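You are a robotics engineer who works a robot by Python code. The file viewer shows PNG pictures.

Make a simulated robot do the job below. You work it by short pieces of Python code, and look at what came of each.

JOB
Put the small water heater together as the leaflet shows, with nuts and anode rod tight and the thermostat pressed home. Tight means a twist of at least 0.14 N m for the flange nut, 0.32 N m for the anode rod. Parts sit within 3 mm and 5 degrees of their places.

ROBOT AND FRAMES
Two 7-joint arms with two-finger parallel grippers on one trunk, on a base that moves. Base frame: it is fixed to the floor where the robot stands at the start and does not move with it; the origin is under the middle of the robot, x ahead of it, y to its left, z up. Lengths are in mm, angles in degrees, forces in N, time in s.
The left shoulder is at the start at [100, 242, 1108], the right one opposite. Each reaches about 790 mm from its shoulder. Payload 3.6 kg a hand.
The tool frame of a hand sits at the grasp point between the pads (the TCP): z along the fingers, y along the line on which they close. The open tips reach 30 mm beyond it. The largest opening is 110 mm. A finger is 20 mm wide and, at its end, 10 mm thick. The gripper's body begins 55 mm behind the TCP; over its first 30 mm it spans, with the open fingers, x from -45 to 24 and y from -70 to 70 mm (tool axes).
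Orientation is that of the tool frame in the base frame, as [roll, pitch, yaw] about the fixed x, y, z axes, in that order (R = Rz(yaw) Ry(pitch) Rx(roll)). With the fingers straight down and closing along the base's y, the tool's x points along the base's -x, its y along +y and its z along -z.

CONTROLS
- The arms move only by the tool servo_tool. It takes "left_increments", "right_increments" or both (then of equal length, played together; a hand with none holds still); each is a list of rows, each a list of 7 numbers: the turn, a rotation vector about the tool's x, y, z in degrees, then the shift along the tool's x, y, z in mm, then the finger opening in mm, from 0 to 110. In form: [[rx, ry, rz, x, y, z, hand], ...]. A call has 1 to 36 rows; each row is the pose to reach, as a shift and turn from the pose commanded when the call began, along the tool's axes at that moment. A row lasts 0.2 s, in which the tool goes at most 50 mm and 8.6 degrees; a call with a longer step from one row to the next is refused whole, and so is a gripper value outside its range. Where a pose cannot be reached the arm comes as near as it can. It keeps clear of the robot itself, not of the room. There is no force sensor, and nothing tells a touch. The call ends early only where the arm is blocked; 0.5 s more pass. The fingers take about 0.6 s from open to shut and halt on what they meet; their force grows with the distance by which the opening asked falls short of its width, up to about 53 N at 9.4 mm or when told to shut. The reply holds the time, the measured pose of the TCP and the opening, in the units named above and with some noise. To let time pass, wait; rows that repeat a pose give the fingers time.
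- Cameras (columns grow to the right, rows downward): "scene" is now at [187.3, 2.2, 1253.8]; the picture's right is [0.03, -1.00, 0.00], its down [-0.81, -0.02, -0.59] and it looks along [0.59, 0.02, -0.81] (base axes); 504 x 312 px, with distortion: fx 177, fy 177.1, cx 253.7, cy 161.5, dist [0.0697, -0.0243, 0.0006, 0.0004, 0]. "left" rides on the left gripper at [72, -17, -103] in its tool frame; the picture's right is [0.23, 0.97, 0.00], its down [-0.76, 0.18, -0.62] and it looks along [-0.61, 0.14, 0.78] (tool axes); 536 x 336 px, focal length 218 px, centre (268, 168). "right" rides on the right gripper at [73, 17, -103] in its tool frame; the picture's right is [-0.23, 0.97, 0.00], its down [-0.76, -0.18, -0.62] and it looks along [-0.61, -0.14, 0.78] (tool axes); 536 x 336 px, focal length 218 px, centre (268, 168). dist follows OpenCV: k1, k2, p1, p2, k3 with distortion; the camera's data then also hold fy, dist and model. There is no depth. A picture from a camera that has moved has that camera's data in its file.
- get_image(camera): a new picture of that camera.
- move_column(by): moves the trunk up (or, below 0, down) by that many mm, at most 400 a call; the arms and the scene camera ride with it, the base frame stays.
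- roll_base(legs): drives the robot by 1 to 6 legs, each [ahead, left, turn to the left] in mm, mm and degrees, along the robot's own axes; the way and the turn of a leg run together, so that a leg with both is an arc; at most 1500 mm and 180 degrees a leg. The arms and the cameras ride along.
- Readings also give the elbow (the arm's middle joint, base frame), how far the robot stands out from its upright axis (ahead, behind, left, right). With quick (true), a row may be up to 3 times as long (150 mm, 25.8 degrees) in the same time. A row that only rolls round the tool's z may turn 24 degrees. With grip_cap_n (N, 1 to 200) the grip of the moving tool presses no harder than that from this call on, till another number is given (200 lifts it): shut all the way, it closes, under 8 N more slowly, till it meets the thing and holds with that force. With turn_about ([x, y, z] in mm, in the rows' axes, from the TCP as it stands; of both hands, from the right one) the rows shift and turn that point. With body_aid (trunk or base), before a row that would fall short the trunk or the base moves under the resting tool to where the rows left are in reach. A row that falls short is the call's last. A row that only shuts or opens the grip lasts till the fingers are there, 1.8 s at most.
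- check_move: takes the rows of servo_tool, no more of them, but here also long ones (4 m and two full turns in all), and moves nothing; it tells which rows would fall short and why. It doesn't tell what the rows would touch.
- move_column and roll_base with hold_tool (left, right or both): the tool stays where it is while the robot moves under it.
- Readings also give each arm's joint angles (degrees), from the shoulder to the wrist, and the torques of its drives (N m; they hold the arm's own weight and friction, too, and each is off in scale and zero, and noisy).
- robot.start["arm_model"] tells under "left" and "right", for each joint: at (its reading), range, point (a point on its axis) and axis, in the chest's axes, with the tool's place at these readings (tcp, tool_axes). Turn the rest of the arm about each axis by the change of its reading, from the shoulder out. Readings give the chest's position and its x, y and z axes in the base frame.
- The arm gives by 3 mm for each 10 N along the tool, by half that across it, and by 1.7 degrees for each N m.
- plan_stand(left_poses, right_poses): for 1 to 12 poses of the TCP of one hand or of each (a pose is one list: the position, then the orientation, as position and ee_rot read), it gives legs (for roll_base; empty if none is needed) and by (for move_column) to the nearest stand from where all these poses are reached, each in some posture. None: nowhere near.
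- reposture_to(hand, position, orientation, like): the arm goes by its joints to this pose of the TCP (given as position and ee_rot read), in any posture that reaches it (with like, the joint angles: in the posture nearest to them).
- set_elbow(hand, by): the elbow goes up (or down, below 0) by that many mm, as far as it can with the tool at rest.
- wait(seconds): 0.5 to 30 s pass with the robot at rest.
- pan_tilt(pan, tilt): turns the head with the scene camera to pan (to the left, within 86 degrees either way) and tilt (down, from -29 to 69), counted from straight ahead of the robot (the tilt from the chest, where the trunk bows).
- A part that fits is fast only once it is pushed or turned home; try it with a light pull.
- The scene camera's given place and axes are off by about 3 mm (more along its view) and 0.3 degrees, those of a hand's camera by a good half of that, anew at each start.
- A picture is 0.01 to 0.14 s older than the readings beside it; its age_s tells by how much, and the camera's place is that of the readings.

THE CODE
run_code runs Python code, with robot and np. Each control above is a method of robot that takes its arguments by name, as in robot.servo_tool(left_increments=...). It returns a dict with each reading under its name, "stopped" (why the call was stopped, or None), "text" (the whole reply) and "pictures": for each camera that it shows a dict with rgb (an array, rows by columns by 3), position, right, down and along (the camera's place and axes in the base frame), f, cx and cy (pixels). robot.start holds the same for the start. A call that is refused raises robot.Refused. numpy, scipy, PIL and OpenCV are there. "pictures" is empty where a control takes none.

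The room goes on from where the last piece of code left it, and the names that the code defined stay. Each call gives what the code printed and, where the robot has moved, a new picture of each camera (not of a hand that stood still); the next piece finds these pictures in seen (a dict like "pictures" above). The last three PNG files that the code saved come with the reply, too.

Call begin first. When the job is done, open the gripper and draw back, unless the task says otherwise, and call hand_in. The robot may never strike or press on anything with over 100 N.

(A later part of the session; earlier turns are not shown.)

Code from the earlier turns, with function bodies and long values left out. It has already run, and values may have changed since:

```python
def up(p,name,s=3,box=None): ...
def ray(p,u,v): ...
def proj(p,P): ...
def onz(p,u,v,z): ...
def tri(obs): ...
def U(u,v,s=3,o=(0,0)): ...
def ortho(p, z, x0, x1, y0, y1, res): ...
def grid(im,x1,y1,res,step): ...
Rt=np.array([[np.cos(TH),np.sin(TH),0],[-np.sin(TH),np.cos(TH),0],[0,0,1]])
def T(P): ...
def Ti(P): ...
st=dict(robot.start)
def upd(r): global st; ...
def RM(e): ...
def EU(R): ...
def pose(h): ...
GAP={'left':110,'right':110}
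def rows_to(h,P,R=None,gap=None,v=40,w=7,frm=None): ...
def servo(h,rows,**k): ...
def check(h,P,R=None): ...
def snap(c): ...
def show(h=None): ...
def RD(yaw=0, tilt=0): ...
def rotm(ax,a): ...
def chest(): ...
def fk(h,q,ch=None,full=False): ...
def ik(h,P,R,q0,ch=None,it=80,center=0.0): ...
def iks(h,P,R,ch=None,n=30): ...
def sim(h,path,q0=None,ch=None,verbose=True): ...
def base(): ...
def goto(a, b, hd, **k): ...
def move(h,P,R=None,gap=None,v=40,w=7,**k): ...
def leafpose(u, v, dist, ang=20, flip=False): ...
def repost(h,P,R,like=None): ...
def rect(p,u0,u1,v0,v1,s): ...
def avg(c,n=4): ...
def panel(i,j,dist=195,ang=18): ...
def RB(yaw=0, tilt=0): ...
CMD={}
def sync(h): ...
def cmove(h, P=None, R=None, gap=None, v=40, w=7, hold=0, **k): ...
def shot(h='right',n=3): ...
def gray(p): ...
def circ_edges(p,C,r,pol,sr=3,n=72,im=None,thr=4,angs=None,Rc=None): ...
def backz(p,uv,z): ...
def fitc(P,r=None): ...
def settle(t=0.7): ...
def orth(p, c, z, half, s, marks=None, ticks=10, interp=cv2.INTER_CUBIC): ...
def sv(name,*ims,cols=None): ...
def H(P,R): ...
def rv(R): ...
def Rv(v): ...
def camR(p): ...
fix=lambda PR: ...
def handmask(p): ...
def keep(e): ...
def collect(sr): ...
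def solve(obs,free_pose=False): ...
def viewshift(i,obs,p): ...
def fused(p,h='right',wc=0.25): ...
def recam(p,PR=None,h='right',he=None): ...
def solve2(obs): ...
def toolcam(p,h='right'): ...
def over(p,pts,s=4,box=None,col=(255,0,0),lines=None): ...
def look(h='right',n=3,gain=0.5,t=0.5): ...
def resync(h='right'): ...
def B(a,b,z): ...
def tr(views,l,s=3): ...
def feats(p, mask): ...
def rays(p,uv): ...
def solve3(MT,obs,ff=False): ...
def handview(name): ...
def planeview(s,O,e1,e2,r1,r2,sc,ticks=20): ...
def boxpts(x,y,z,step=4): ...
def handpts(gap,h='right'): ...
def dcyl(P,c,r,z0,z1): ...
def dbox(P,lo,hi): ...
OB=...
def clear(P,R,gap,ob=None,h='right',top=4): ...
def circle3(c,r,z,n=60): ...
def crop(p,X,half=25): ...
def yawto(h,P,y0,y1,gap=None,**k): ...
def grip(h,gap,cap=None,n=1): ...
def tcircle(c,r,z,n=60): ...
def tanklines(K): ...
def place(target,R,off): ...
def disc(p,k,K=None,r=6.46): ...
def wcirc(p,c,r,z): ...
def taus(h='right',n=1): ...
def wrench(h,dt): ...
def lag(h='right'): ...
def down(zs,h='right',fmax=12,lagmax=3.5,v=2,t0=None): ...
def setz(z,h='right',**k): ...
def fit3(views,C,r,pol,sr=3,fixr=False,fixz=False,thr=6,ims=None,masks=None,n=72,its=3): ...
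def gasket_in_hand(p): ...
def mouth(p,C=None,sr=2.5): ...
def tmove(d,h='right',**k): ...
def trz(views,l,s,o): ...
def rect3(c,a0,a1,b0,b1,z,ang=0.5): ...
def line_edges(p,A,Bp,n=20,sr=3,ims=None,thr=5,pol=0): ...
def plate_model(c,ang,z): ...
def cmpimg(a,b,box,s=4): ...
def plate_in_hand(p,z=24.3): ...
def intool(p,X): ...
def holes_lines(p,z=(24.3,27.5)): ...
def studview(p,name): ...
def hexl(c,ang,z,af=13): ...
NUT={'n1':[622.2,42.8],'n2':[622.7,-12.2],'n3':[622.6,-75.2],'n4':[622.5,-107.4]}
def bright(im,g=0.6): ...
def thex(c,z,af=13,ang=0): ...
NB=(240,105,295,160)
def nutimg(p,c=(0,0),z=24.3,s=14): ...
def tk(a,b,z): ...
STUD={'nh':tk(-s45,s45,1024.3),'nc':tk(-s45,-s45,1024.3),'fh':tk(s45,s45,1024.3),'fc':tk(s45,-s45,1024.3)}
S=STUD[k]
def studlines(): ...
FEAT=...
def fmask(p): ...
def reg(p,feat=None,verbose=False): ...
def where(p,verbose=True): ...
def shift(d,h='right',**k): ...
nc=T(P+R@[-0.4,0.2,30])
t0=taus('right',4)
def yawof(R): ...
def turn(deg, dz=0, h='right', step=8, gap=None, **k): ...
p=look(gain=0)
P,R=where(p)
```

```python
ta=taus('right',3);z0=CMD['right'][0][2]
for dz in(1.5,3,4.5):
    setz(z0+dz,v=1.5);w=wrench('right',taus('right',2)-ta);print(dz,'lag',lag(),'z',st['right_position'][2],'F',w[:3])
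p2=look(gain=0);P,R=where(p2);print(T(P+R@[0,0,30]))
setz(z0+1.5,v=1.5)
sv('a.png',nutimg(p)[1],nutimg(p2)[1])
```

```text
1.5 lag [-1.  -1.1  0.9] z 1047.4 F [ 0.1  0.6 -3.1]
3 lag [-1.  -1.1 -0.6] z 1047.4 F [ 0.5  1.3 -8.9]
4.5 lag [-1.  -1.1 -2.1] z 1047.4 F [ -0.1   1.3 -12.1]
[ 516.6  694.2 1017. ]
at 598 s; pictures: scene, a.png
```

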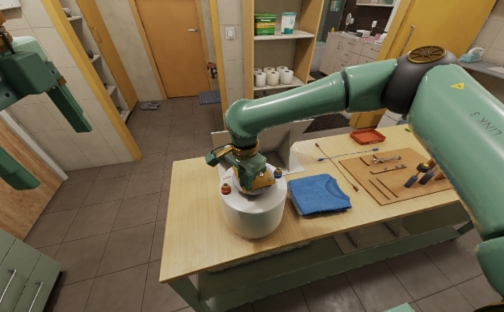

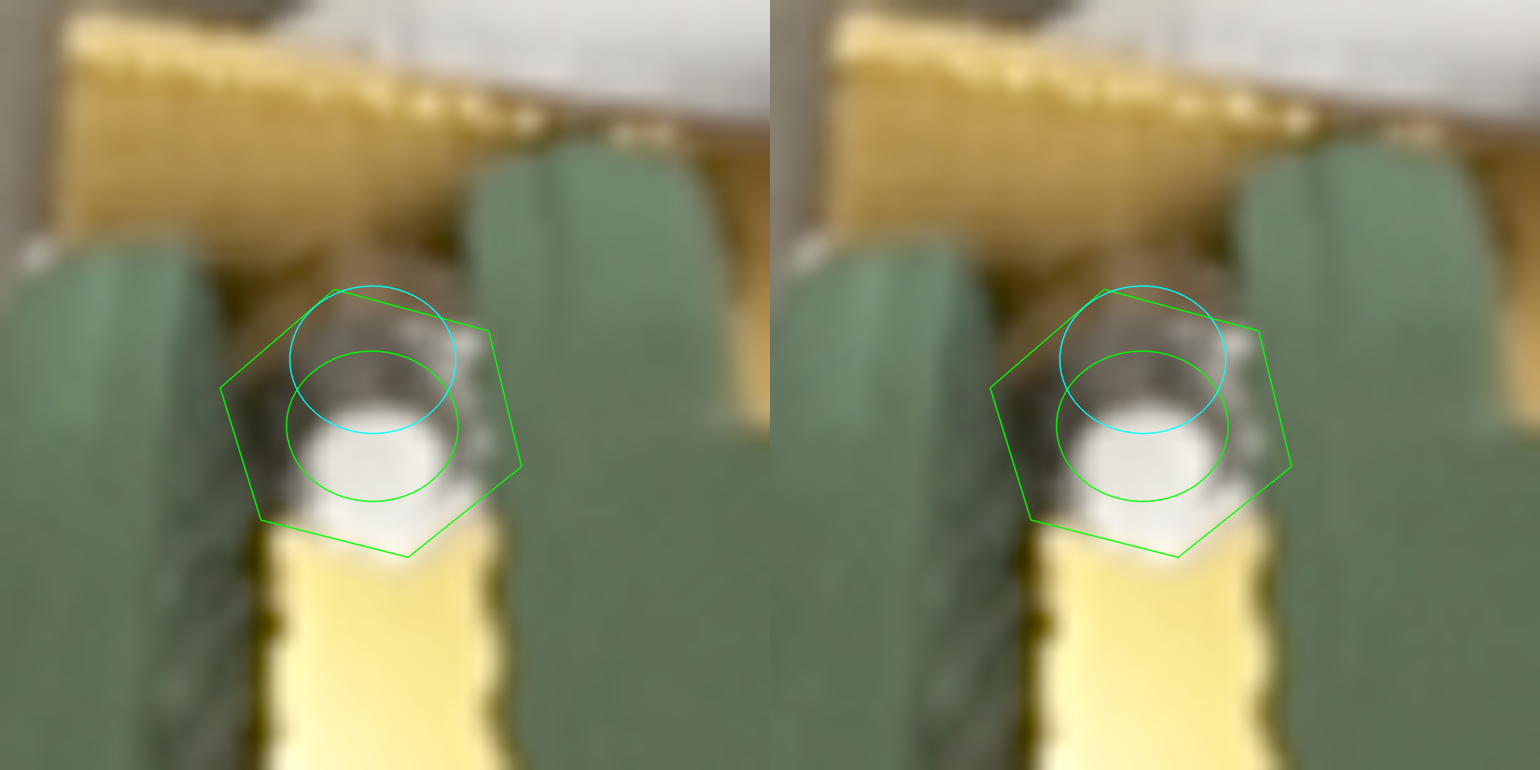

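```python
def spin(deg,h='right'):
    # free roll about the tool axis
    while abs(deg)>1e-6:
        d=np.clip(deg,-170,170);turn(d,0,h,step=20);deg-=d
def centre(S,z,h='right',tol=0.35,n=3):
    for i in range(n):
        p=look(h,2,gain=0);P,R=where(p);Pc,Rc=CMD[h];Pf,Rf=fused(p,h,0)
        CMD[h]=(Pc+0.7*(P-Pc),Rv(0.4*rv(Rf@Rc.T))@Rc)
        tip=T(P+R@[0,0,27]);e=np.r_[S[:2]-tip[:2],z-T(P)[2]]
        if np.abs(e).max()<tol:break
        cmove(h,B(S[0],S[1],z),RB(round(YAW[0],3)),v=2)
    return p,e
YAW=[-60.]
def rundown(total,pitch=1.25,seg=20,lim=0.07,log=None):
    t7=taus('right',3)[6];done=0
    while done<total-1e-6:
        d=min(seg,total-done);turn(d,pitch*d/360,step=7);done+=d;YAW[0]-=d
        t=st['right_joint torques'][6]-t7
        if abs(t)>lim: t=taus('right',3)[6]-t7
        if log is not None:log.append((round(YAW[0]),round(t,2),st['right_finger_gap'],st['right_position'][2]))
        if abs(t)>lim or st['right_finger_gap']>13.4:return done,t7,t
    return done,t7,None
zt=1047.0
grip('right',20);spin(-300);YAW[0]=240.
p,e=centre(S,zt);print('centre',e);sv('a.png',*nutimg(p))
grip('right',0,15);settle();print('gap',st['right_finger_gap'])
lg=[];print(rundown(300,log=lg));print(lg)
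p=look(gain=0);P,R=where(p);print(T(P+R@[0,0,30]),'lag',lag());sv('b.png',*nutimg(p))
```

```text
centre [-0.6  0.4 -0.1]
gap 12.5
(300, np.float64(0.09666666666666668), None)
[(220, np.float64(0.0), 12.5, 1046.6), (200, np.float64(0.04), 12.5, 1046.5), (180, np.float64(-0.05), 12.5, 1046.4), (160, np.float64(0.0), 12.5, 1046.3), (140, np.float64(0.03), 12.5, 1046.3), (120, np.float64(0.02), 12.5, 1046.1), (100, np.float64(0.04), 12.5, 1046.0), (80, np.float64(0.04), 12.5, 1045.9), (60, np.float64(0.05), 12.5, 1045.8), (40, np.float64(0.01), 12.5, 1045.7), (20, np.float64(0.0), 12.5, 1045.6), (0, np.float64(0.02), 12.5, 1045.5), (-20, np.float64(0.01), 12.5, 1045.4), (-40, np.float64(-0.04), 12.5, 1045.3), (-60, np.float64(0.04), 12.5, 1045.2)]
[ 517.   693.9 1014.4] lag [-1.7 -0.3 -0.8]
at 624 s; pictures: scene, a.png, b.png
```

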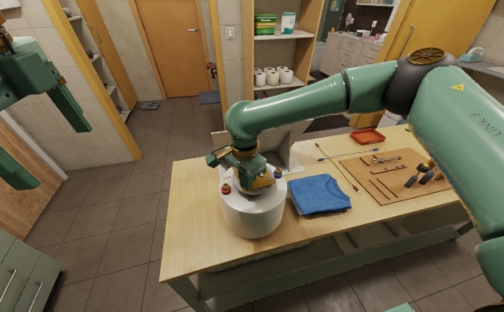

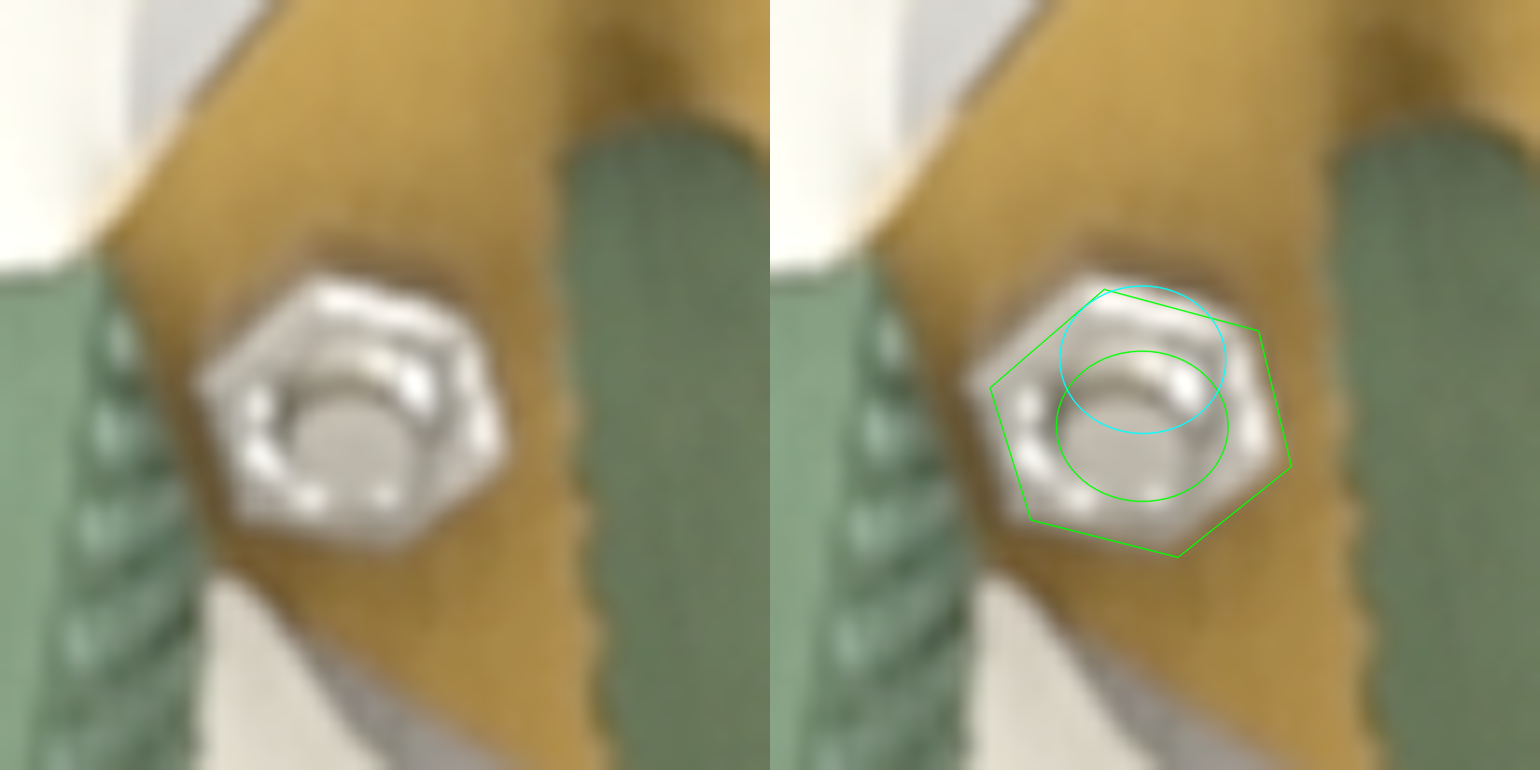

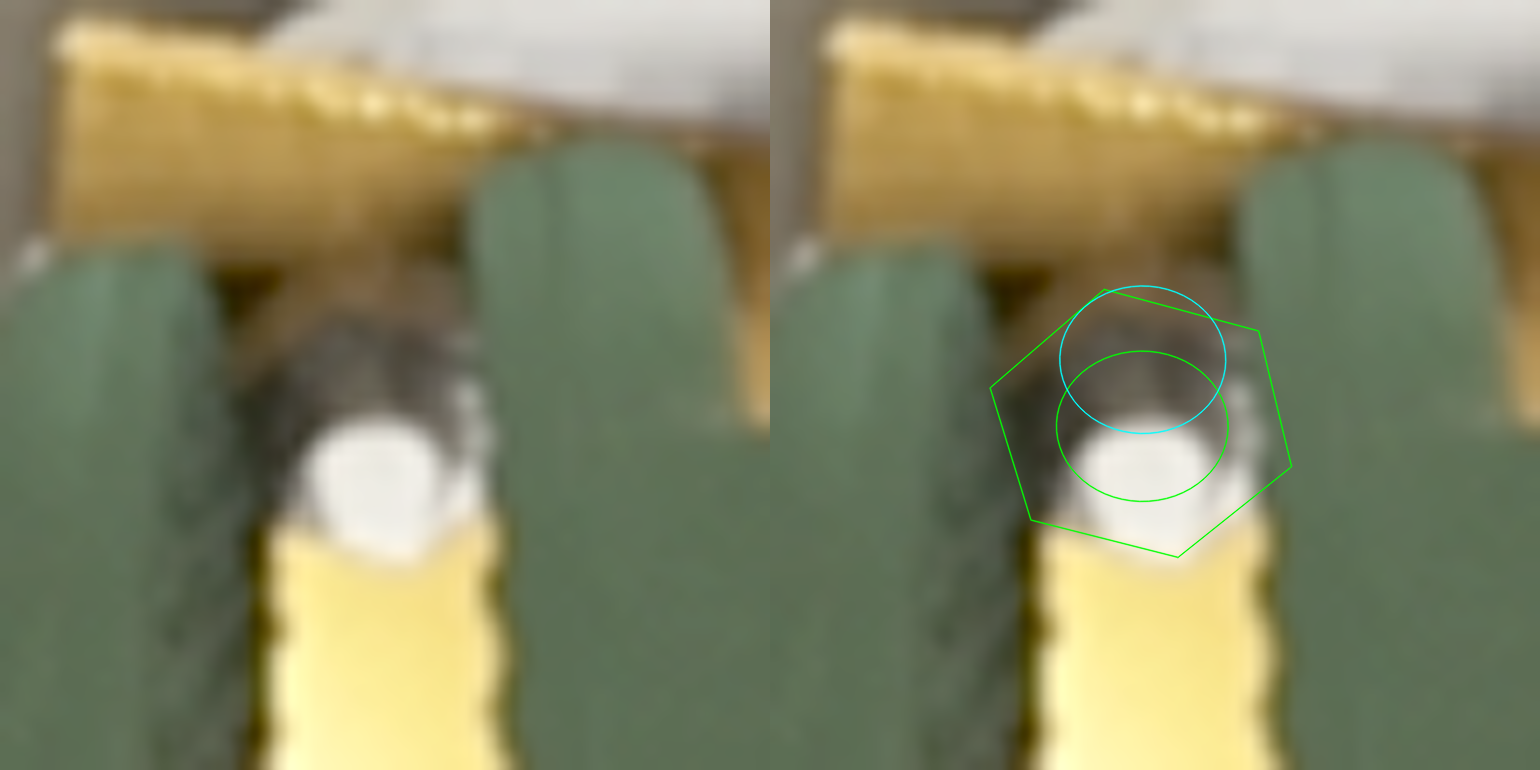

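```python
PITCH=1.8
def stroke(S,z,total=300,cap=15,y0=240.):
    grip('right',20)
    back=60*np.floor((y0-YAW[0])/60+1e-6);spin(-back);YAW[0]+=back
    p,e=centre(S,z)
    grip('right',0,cap);settle();g=st['right_finger_gap']
    lg=[];z0=st['right_position'][2];d,t7,t=rundown(min(total,20*np.floor((YAW[0]+62)/20)),PITCH,log=lg)
    print('centre',e,'gap',g,'turned',d,'dz',round(st['right_position'][2]-z0,1),'t',t,'t7s',[float(l[1]) for l in lg],'gap',st['right_finger_gap'],'lag',lag())
    return d,t7,t
zt=1045.5
for i in range(3):
    d,t7,t=stroke(S,zt)
    zt-=PITCH*d/360
    if t is not None:break
print(zt,YAW)
p=look(gain=0);P,R=where(p);print(T(P+R@[0,0,30]),'lag',lag());sv('b.png',*nutimg(p))
```

```text
centre [ 0.2 -0.3 -0.3] gap 12.3 turned 300 dz -0.7 t None t7s [0.03, 0.03, 0.02, 0.04, 0.01, 0.04, 0.04, 0.02, 0.02, 0.04, 0.02, 0.01, 0.02, 0.05, 0.04] gap 12.3 lag [-1.3 -0.6 -0.2]
centre [ 0.  -0.1  0.1] gap 12.2 turned 300 dz -2.0 t None t7s [-0.06, 0.04, 0.06, 0.03, 0.04, 0.04, 0.04, 0.01, 0.04, 0.07, 0.01, 0.01, -0.01, 0.04, 0.05] gap 12.2 lag [ 0.5  0.6 -1.2]
centre [-0.2  0.2  0.2] gap 12.4 turned 240 dz -0.1 t 0.07000000000000002 t7s [0.03, 0.04, 0.04, 0.04, 0.0, 0.02, 0.0, 0.03, 0.0, 0.05, 0.07, 0.07] gap 12.5 lag [-0.6 -0.4  0.5]
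1041.3 [np.float64(0.0)]
[ 517.3  693.5 1012.2] lag [-0.6 -0.3  0.5]
at 696 s; pictures: scene, right, b.png
```

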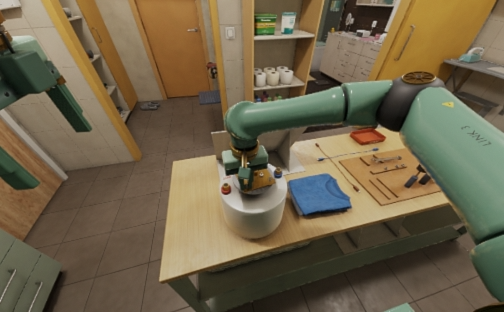

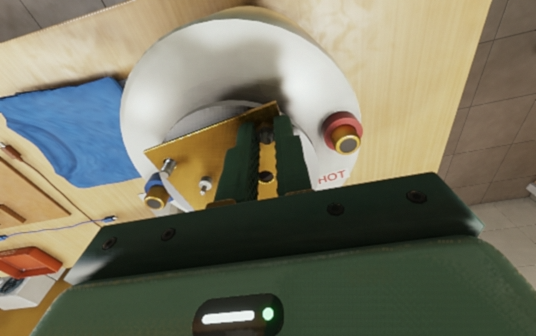

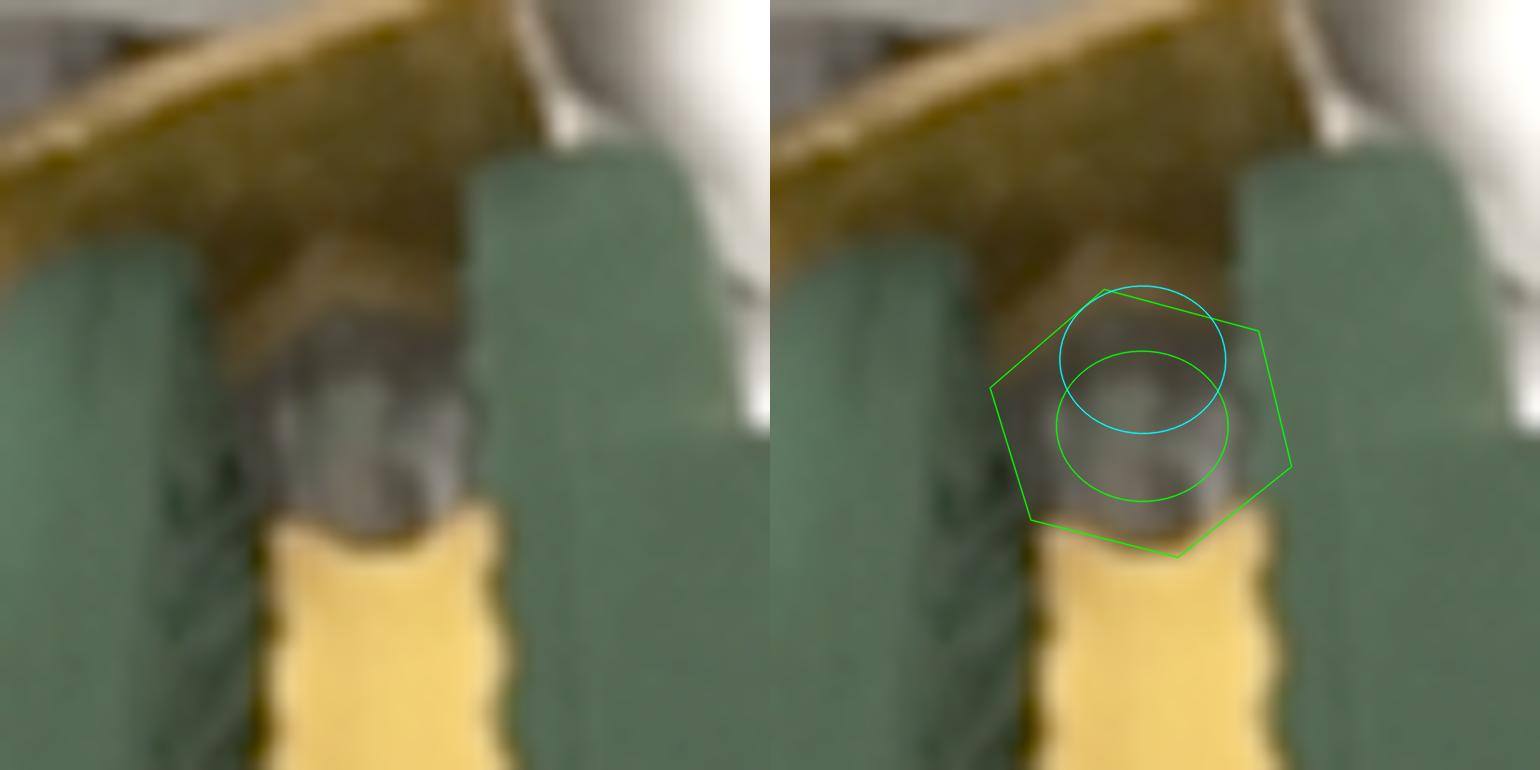

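```python
def tighten(target,step=5,maxdeg=120,n=2,t7=None,verbose=True,gapmax=14.0):
    t7=taus('right',4)[6] if t7 is None else t7;done=0;lg=[]
    while done<maxdeg:
        turn(step,0,step=7);done+=step;YAW[0]-=step
        t=taus('right',n)[6]-t7
        if t>target*0.85:t=taus('right',5)[6]-t7
        lg.append((done,round(float(t),2),st['right_finger_gap']))
        if t>=target or st['right_finger_gap']>gapmax:break
    if verbose:print('t7 zero',round(t7,3),lg)
    return done,t
grip('right',20);setz(1044,v=2);spin(-180);YAW[0]+=180
p,e=centre(S,1043.6);print(e);sv('a.png',*nutimg(p))
t7=taus('right',5)[6]
grip('right',0,30);settle();print(st['right_finger_gap'],t7,taus('right',4)[6])
tighten(0.24,5,100,t7=t7)
p=look(gain=0);sv('b.png',*nutimg(p))
```

```text
[ 0.2  0.1 -0.3]
12.2 0.08399999999999999 0.1375
t7 zero 0.084 [(5, 0.12, 12.2), (10, 0.07, 12.2), (15, 0.11, 12.2), (20, 0.07, 12.2), (25, 0.12, 12.2), (30, 0.13, 12.2), (35, 0.1, 12.2), (40, 0.15, 12.2), (45, 0.13, 12.2), (50, 0.17, 12.3), (55, 0.15, 12.3), (60, 0.16, 12.3), (65, 0.16, 12.3), (70, 0.16, 12.3), (75, 0.17, 12.3), (80, 0.1, 12.3), (85, 0.13, 12.3), (90, 0.14, 12.3), (95, 0.17, 12.4), (100, 0.13, 12.4)]
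at 733 s; pictures: scene, right, a.png, b.png
```

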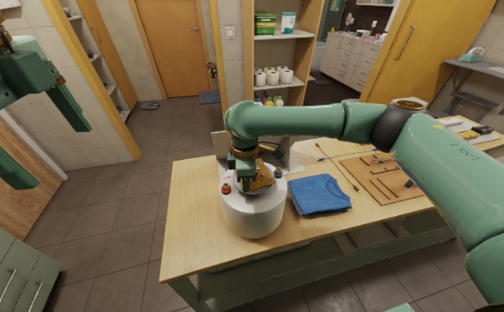

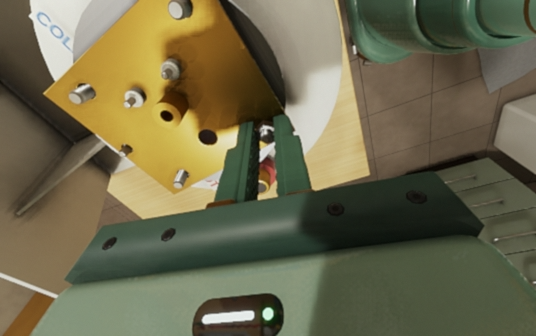

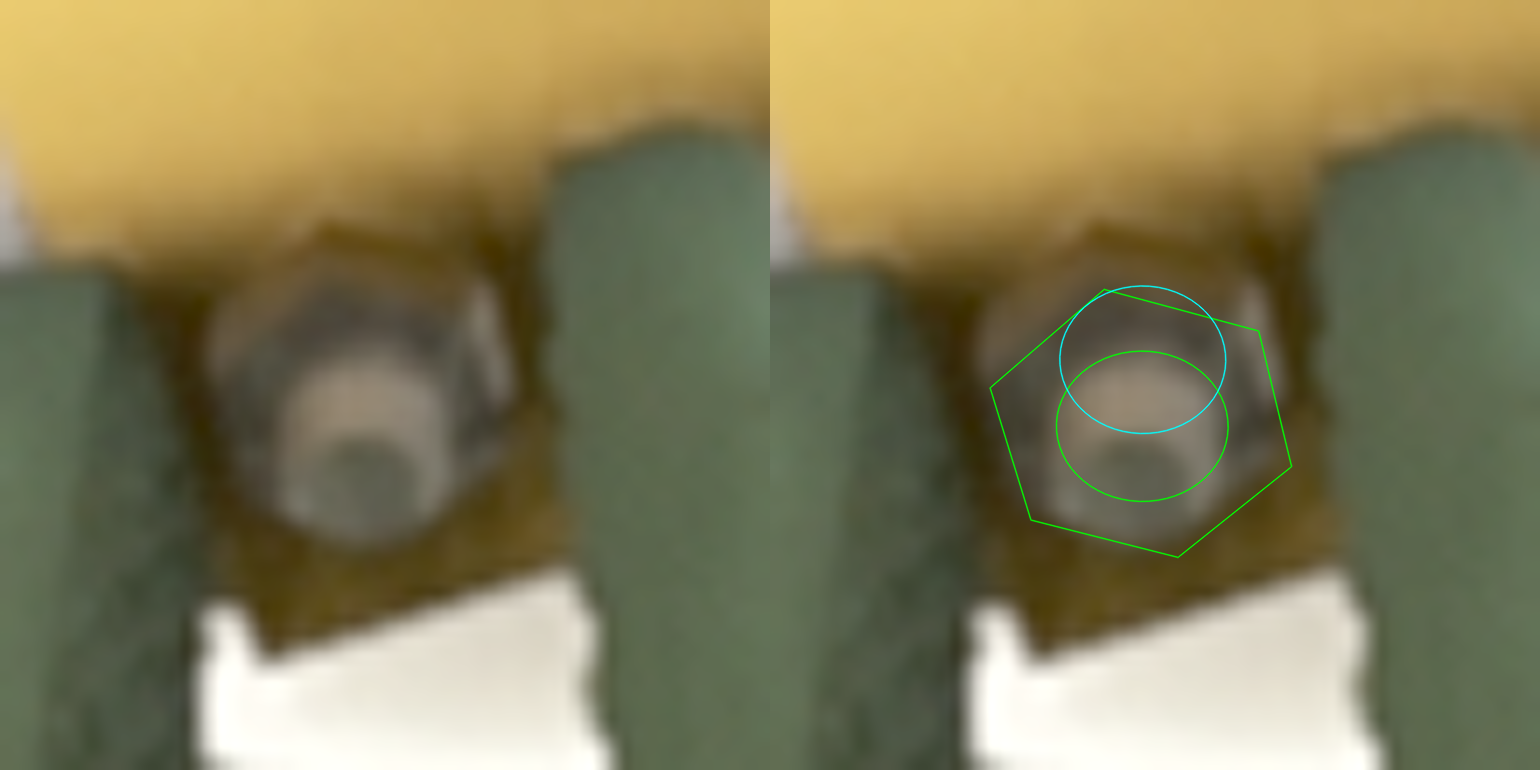

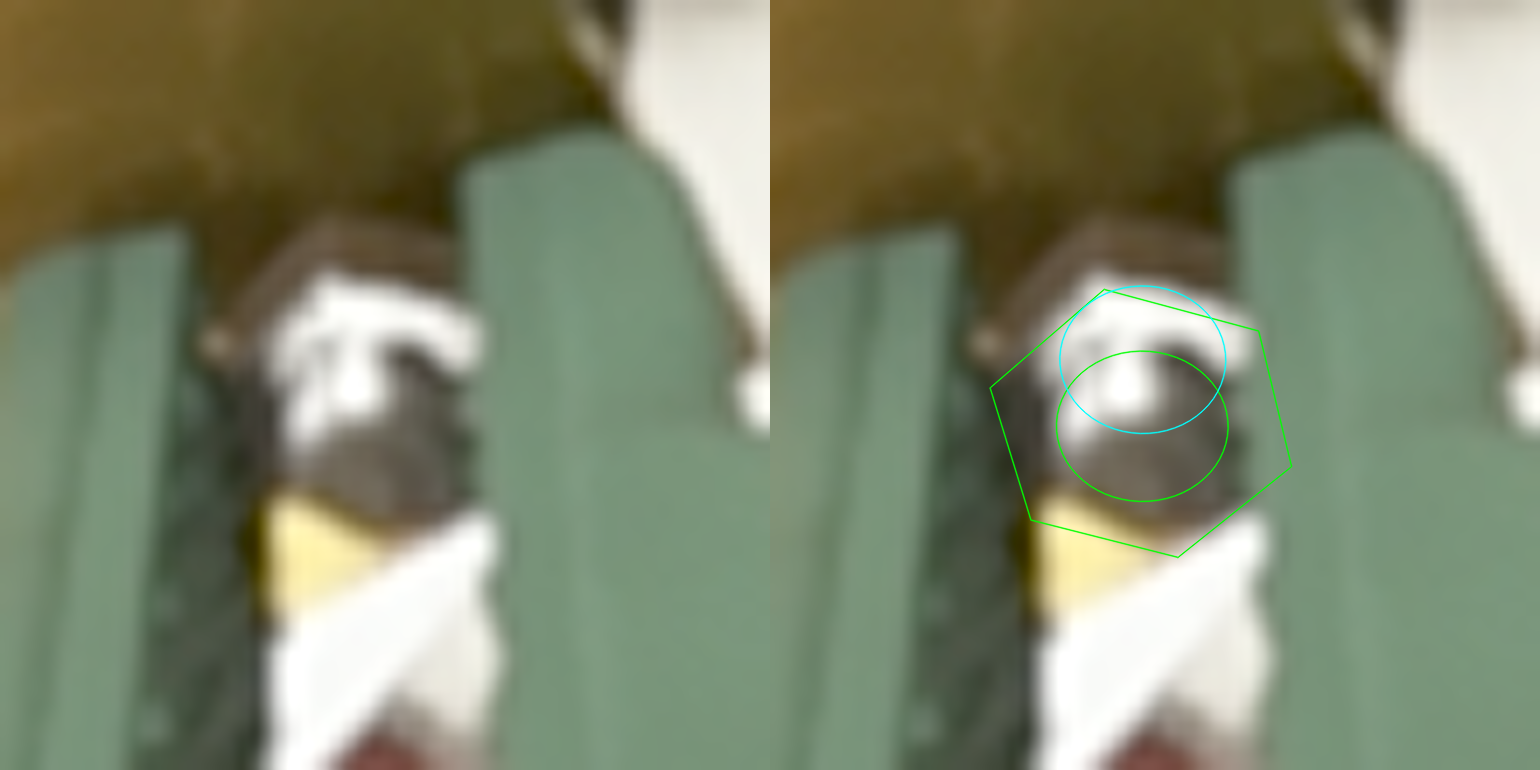

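```python
tighten(0.24,5,130,t7=t7,n=3)
p=look(gain=0);sv('b.png',*nutimg(p));print(YAW,lag(),st['right_joint angles'])
```

```text
t7 zero 0.084 [(5, 0.19, 12.4), (10, 0.12, 12.4), (15, 0.2, 12.4), (20, 0.15, 12.8), (25, 0.16, 13.1), (30, 0.09, 13.2), (35, 0.12, 13.5), (40, 0.07, 13.7), (45, 0.09, 13.7), (50, 0.06, 13.6), (55, -0.04, 13.0), (60, -0.07, 12.6), (65, -0.01, 12.4), (70, 0.17, 12.4), (75, 0.15, 12.4), (80, 0.14, 12.6), (85, 0.15, 12.5), (90, 0.19, 12.5), (95, 0.19, 12.5), (100, 0.14, 12.5), (105, 0.15, 12.1), (110, 0.19, 12.3), (115, 0.19, 12.4), (120, 0.14, 12.3), (125, 0.2, 12.3), (130, 0.18, 13.2)]
[np.float64(-50.0)] [-1.1 -0.3 -1.4] [106.4, 22.9, -111.9, 96.1, 124.2, -85.1, 144.3]
at 792 s; pictures: scene, right, b.png
```

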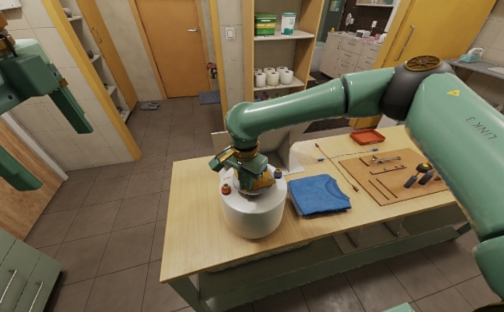

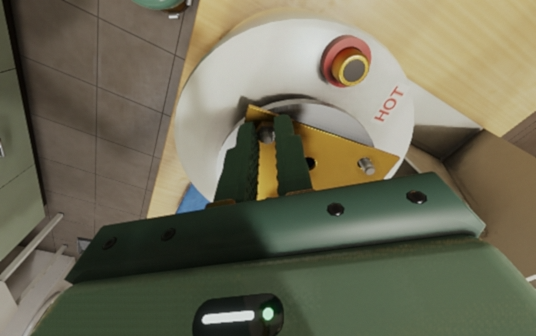

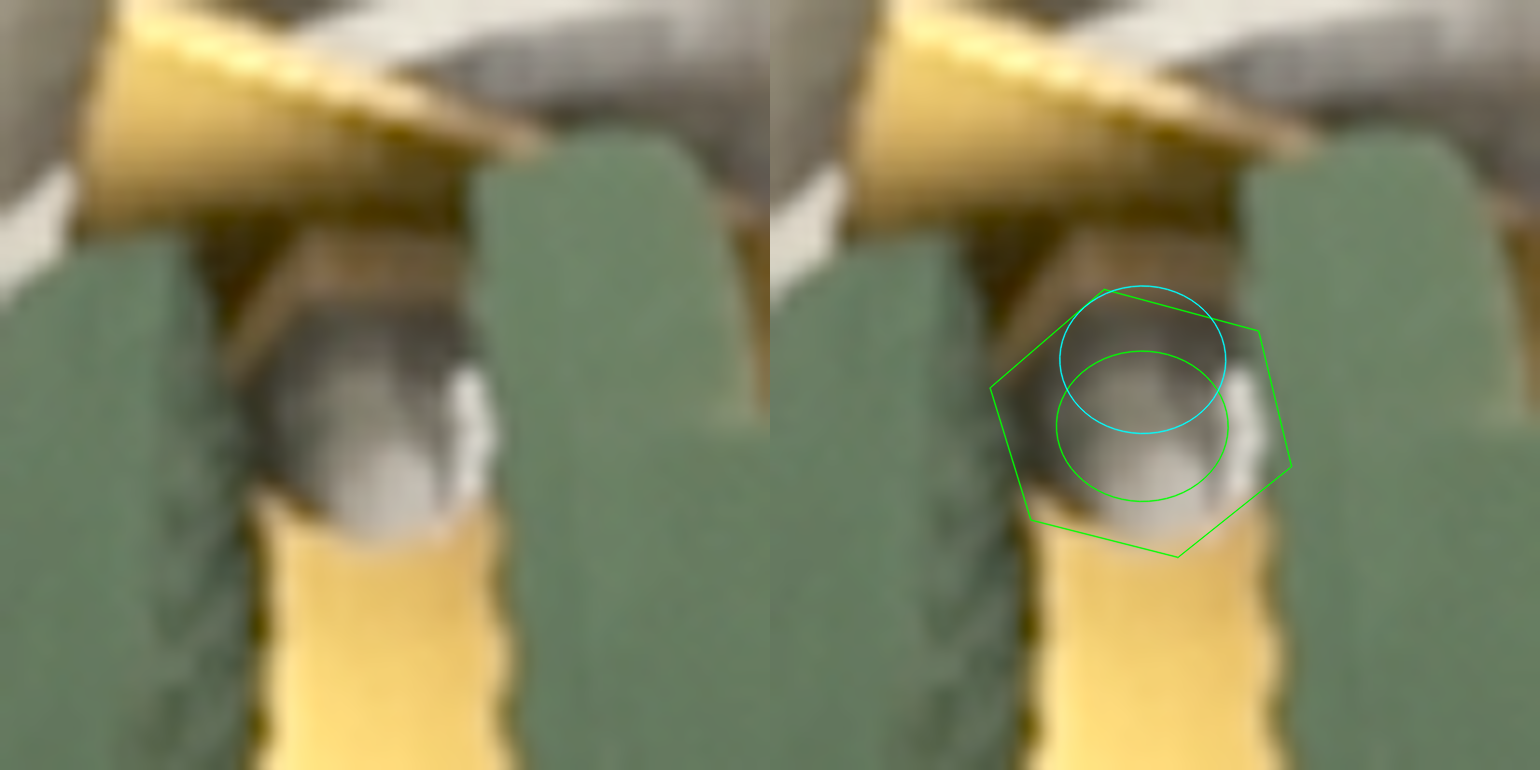

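```python
grip('right',20);spin(-192);YAW[0]+=192
p,e=centre(S,1043.2);print(e,YAW);sv('a.png',*nutimg(p))
t7=taus('right',6)[6]
grip('right',0,200);settle();print(st['right_finger_gap'],t7,taus('right',4)[6])
tighten(0.26,5,150,t7=t7,n=3,gapmax=st['right_finger_gap']+0.9)
p=look(gain=0);sv('b.png',*nutimg(p));print(YAW,lag())
```

```text
[-1.4 -0.3 -0. ] [np.float64(142.0)]
11.8 0.09833333333333333 0.30250000000000005
t7 zero 0.098 [(5, 0.36, 12.6)]
[np.float64(137.0)] [-1.2 -0.  -0.1]
at 808 s; pictures: scene, right, a.png, b.png
```

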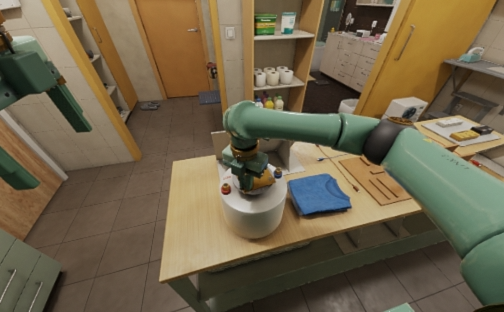

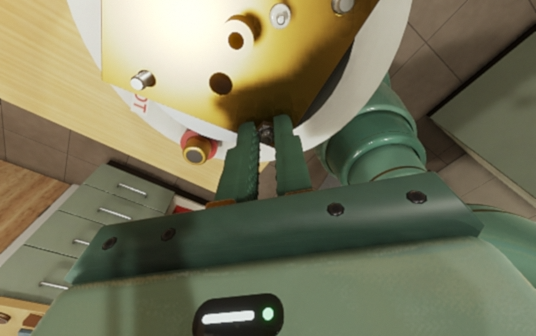

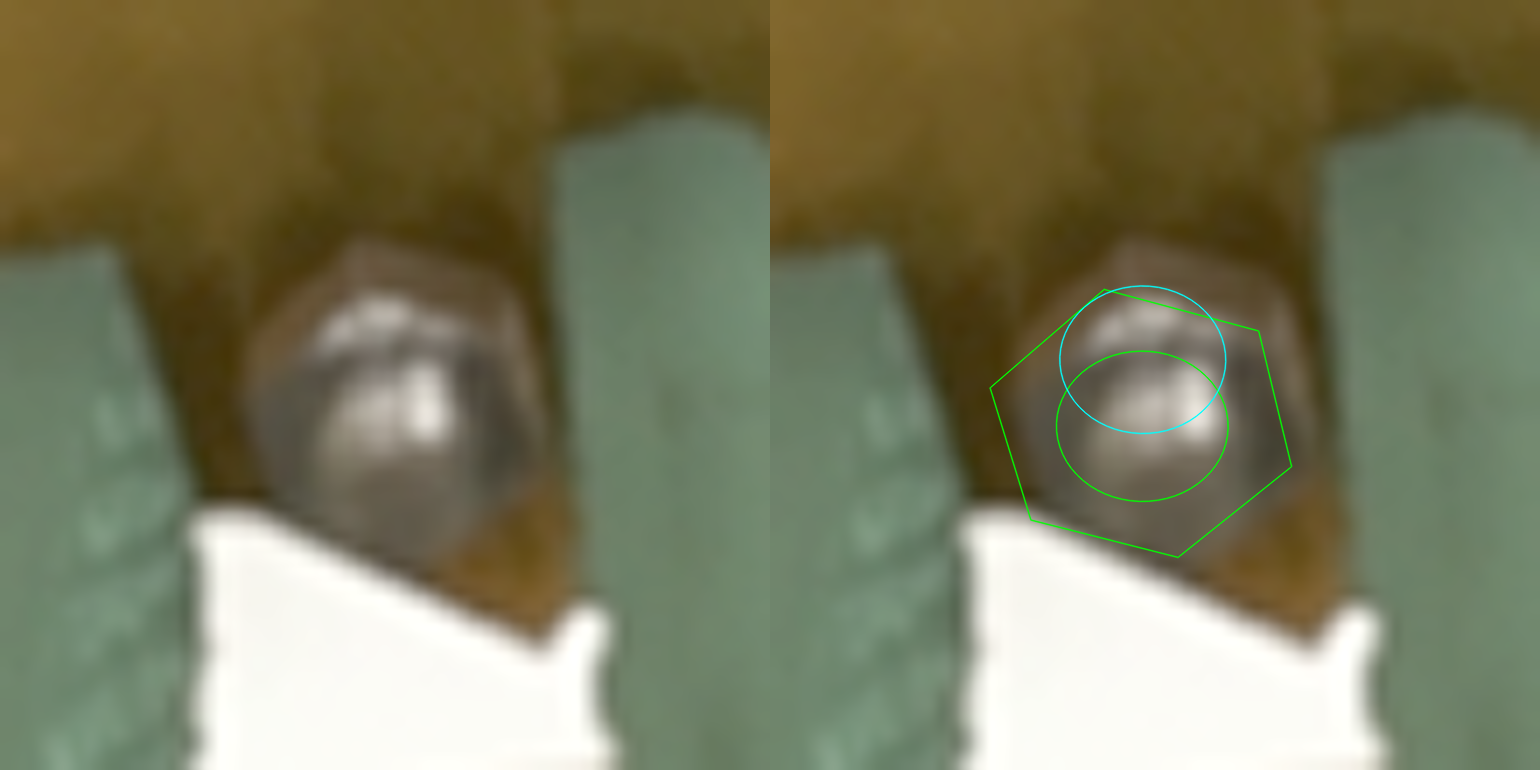

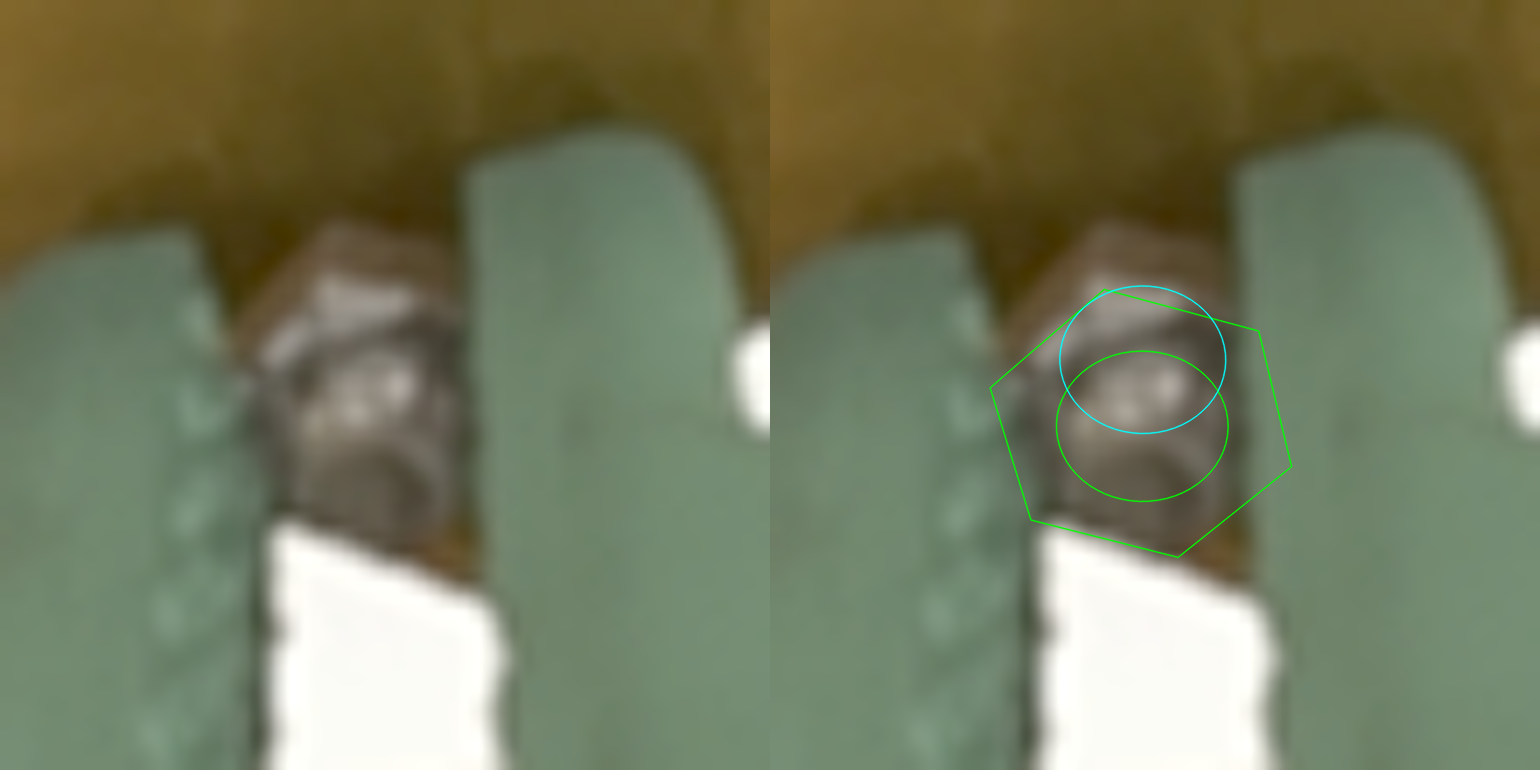

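```python
grip('right',20);setz(1062,v=6);setz(1085,v=15);p=look();sv('c.png',over(p,[],8,(200,50,370,170)))
def to_nut(k,yaw,bb):
    cmove('right',B(520,600,1140),RB(150),gap=22)
    cmove('right',B(520,560,1140),RB(yaw))
    goto(60,bb,0);resync()
    c=NUT[k];print(clear(B(*c,850),RB(yaw),22,{a:b for a,b in OB.items() if a!='strip'}))
    cmove('right',B(*c,1100),RB(yaw));look();cmove('right',B(*c,875),v=25);look();cmove('right',B(*c,865),RB(yaw),v=5);p=look()
    return p
def nut_on_strip(p,k,ang,name):
    c=NUT[k];q=dict(p);q['rgb']=p['rgb'].copy();q['rgb'][NB[1]-15:NB[3],NB[0]:NB[2]]=bright(q['rgb'][NB[1]-15:NB[3],NB[0]:NB[2]])
    P,R=p['fus'];print('tcp',T(P),'nut in tool',intool(p,[*c,825.3]))
    bx=(NB[0],NB[1]-15,NB[2],NB[3]-10)
    sv(name,over(q,[],14,bx),over(q,[],14,bx,lines=[hexl(c,ang,825.3),circle3(c,4.1,825.3)]))
NUT={'n1':[622.2,42.8],'n2':[622.9,-12.3],'n3':[623.0,-75.3],'n4':[622.8,-107.5]}
p=to_nut('n2',180,180);nut_on_strip(p,'n2',30,'a.png')
```

```text
base bench [ 57.5 176.3] 0.0
[(40.9, 'box', 'th'), (49.5, 'box', 'thh'), (58.0, 'wrist', 'th'), (61.8, 'body', 'th')]
tcp [623.7 -12.1 865.7] nut in tool [-0.8  0.1 40.4]
at 825 s; pictures: scene, right, left, c.png, a.png
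```

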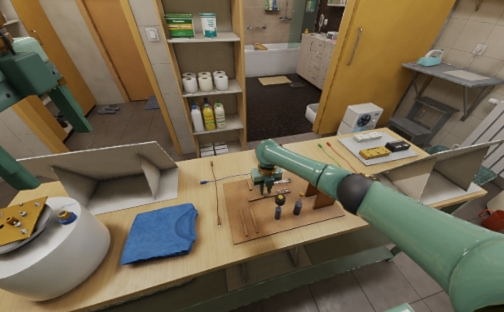

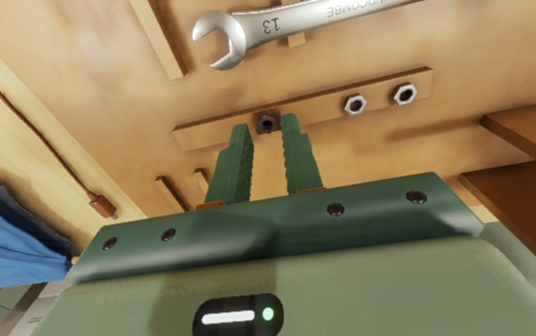

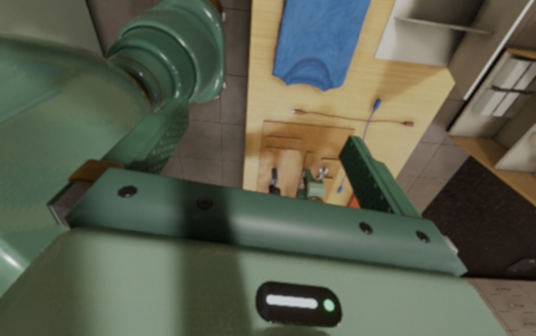

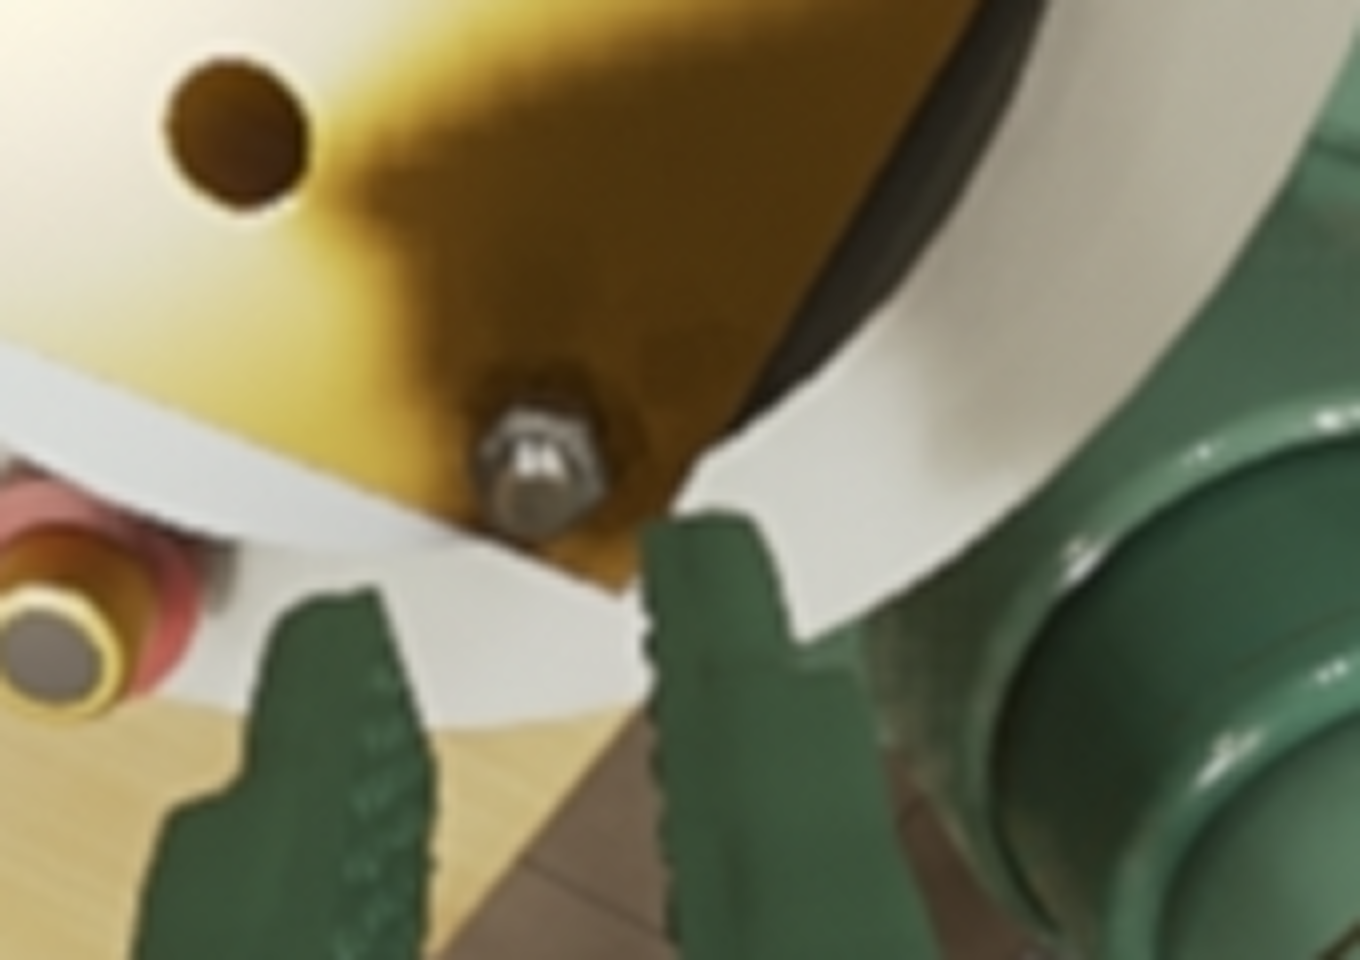

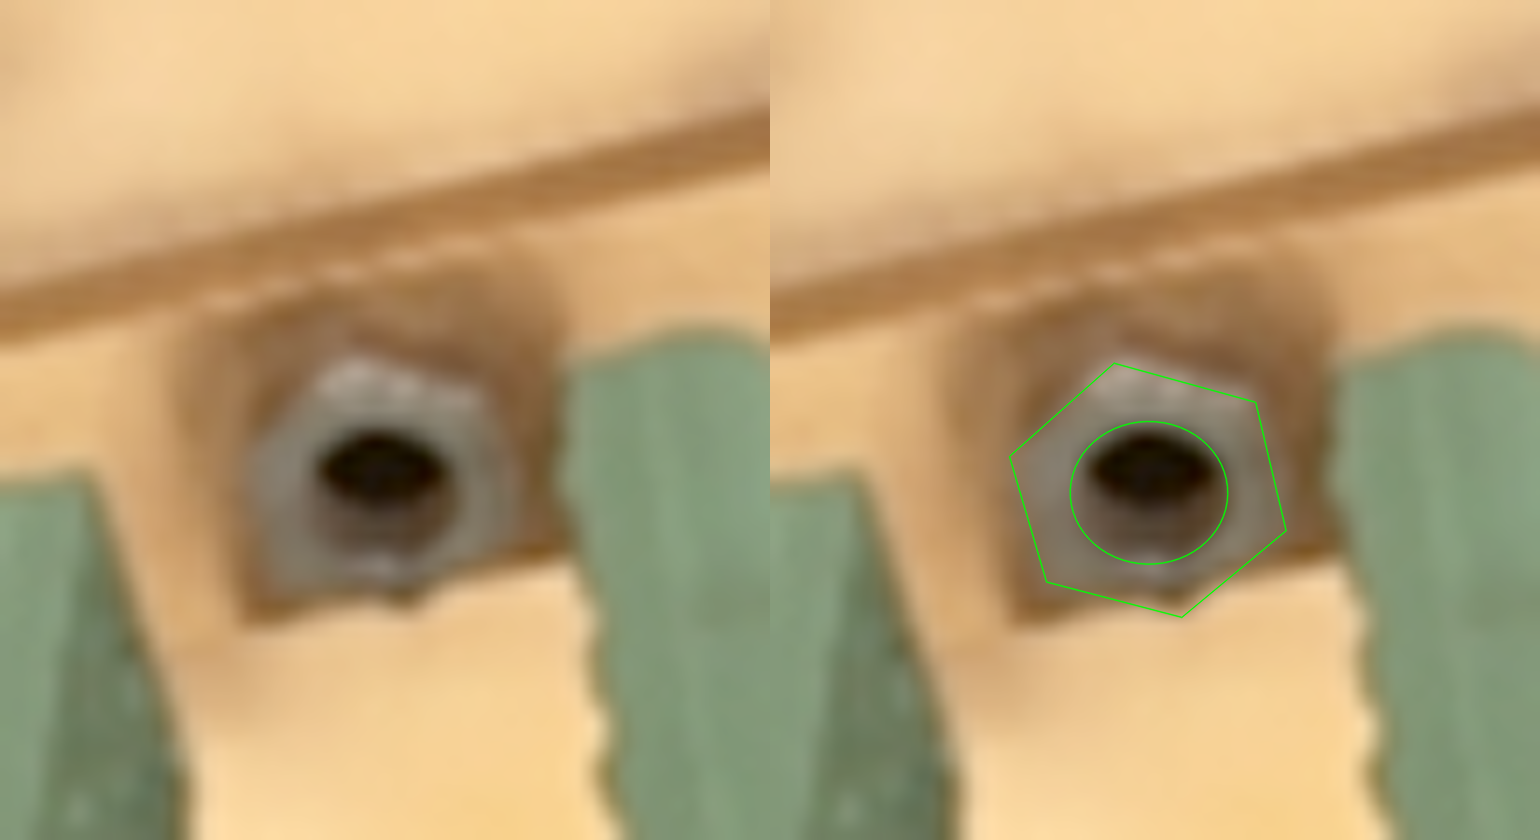

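```python
def pick_nut(k,d=(0,0)):
    c=np.array(NUT[k])+d
    cmove('right',B(*c,855),v=4);look();cmove('right',B(*c,849.9),v=2);p0=look(gain=0);print(T(p0['fus'][0]))
    grip('right',0,25);settle();g=st['right_finger_gap']
    setz(858,v=3);setz(900,v=15);setz(1000,v=30);p1=look();print('gap',g,st['right_finger_gap']);return p1
def to_stud(k):
    S=STUD[k];cmove('right',B(520,CMD['right'][0]@Rt[1],1140),RB(180))
    goto(50,S[1]+90,0);resync()
    cmove('right',B(*S[:2],1110),RB(240));YAW[0]=240.;look();cmove('right',B(*S[:2],1080),v=10);p=look();show('right');reg(p,verbose=True)
    return p
def studlines(): return [circle3(X,3.3,X[2]) for X in STUD.values()]+[circle3(C,r,C[2]) for C,r in FEAT.values()]
p1=pick_nut('n2',(0.2,0));sv('a.png',*nutimg(p1))
if 11.5<st['right_finger_gap']<13.2:
    p=to_stud('fc');sv('b.png',over(p,[],6,(150,20,400,190),lines=studlines()))
```

```text
[621.6 -13.1 849.3]
gap 12.2 12.1
base bench [ 50.3 717.8] 0.20000000000000107
right [727.9, 475.3, 1079.1] [-179.8, 0.2, 47.1] gap 12.1 q [78.0, 11.9, -58.7, 69.4, 117.3, -139.6, -137.5] elb [490.1, 334.8, 1190.7]
base [208.0, 688.5, -12.6] out [632.0, 278.0, 499.0, 360.0] chest [238.9, 681.0, 1267.8] trav [-382.0, 381.0] t 843.6
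reg [-0.1  1.1  0.1] ['an', 'hot']
at 844 s; pictures: scene, right, left, a.png, b.png
```

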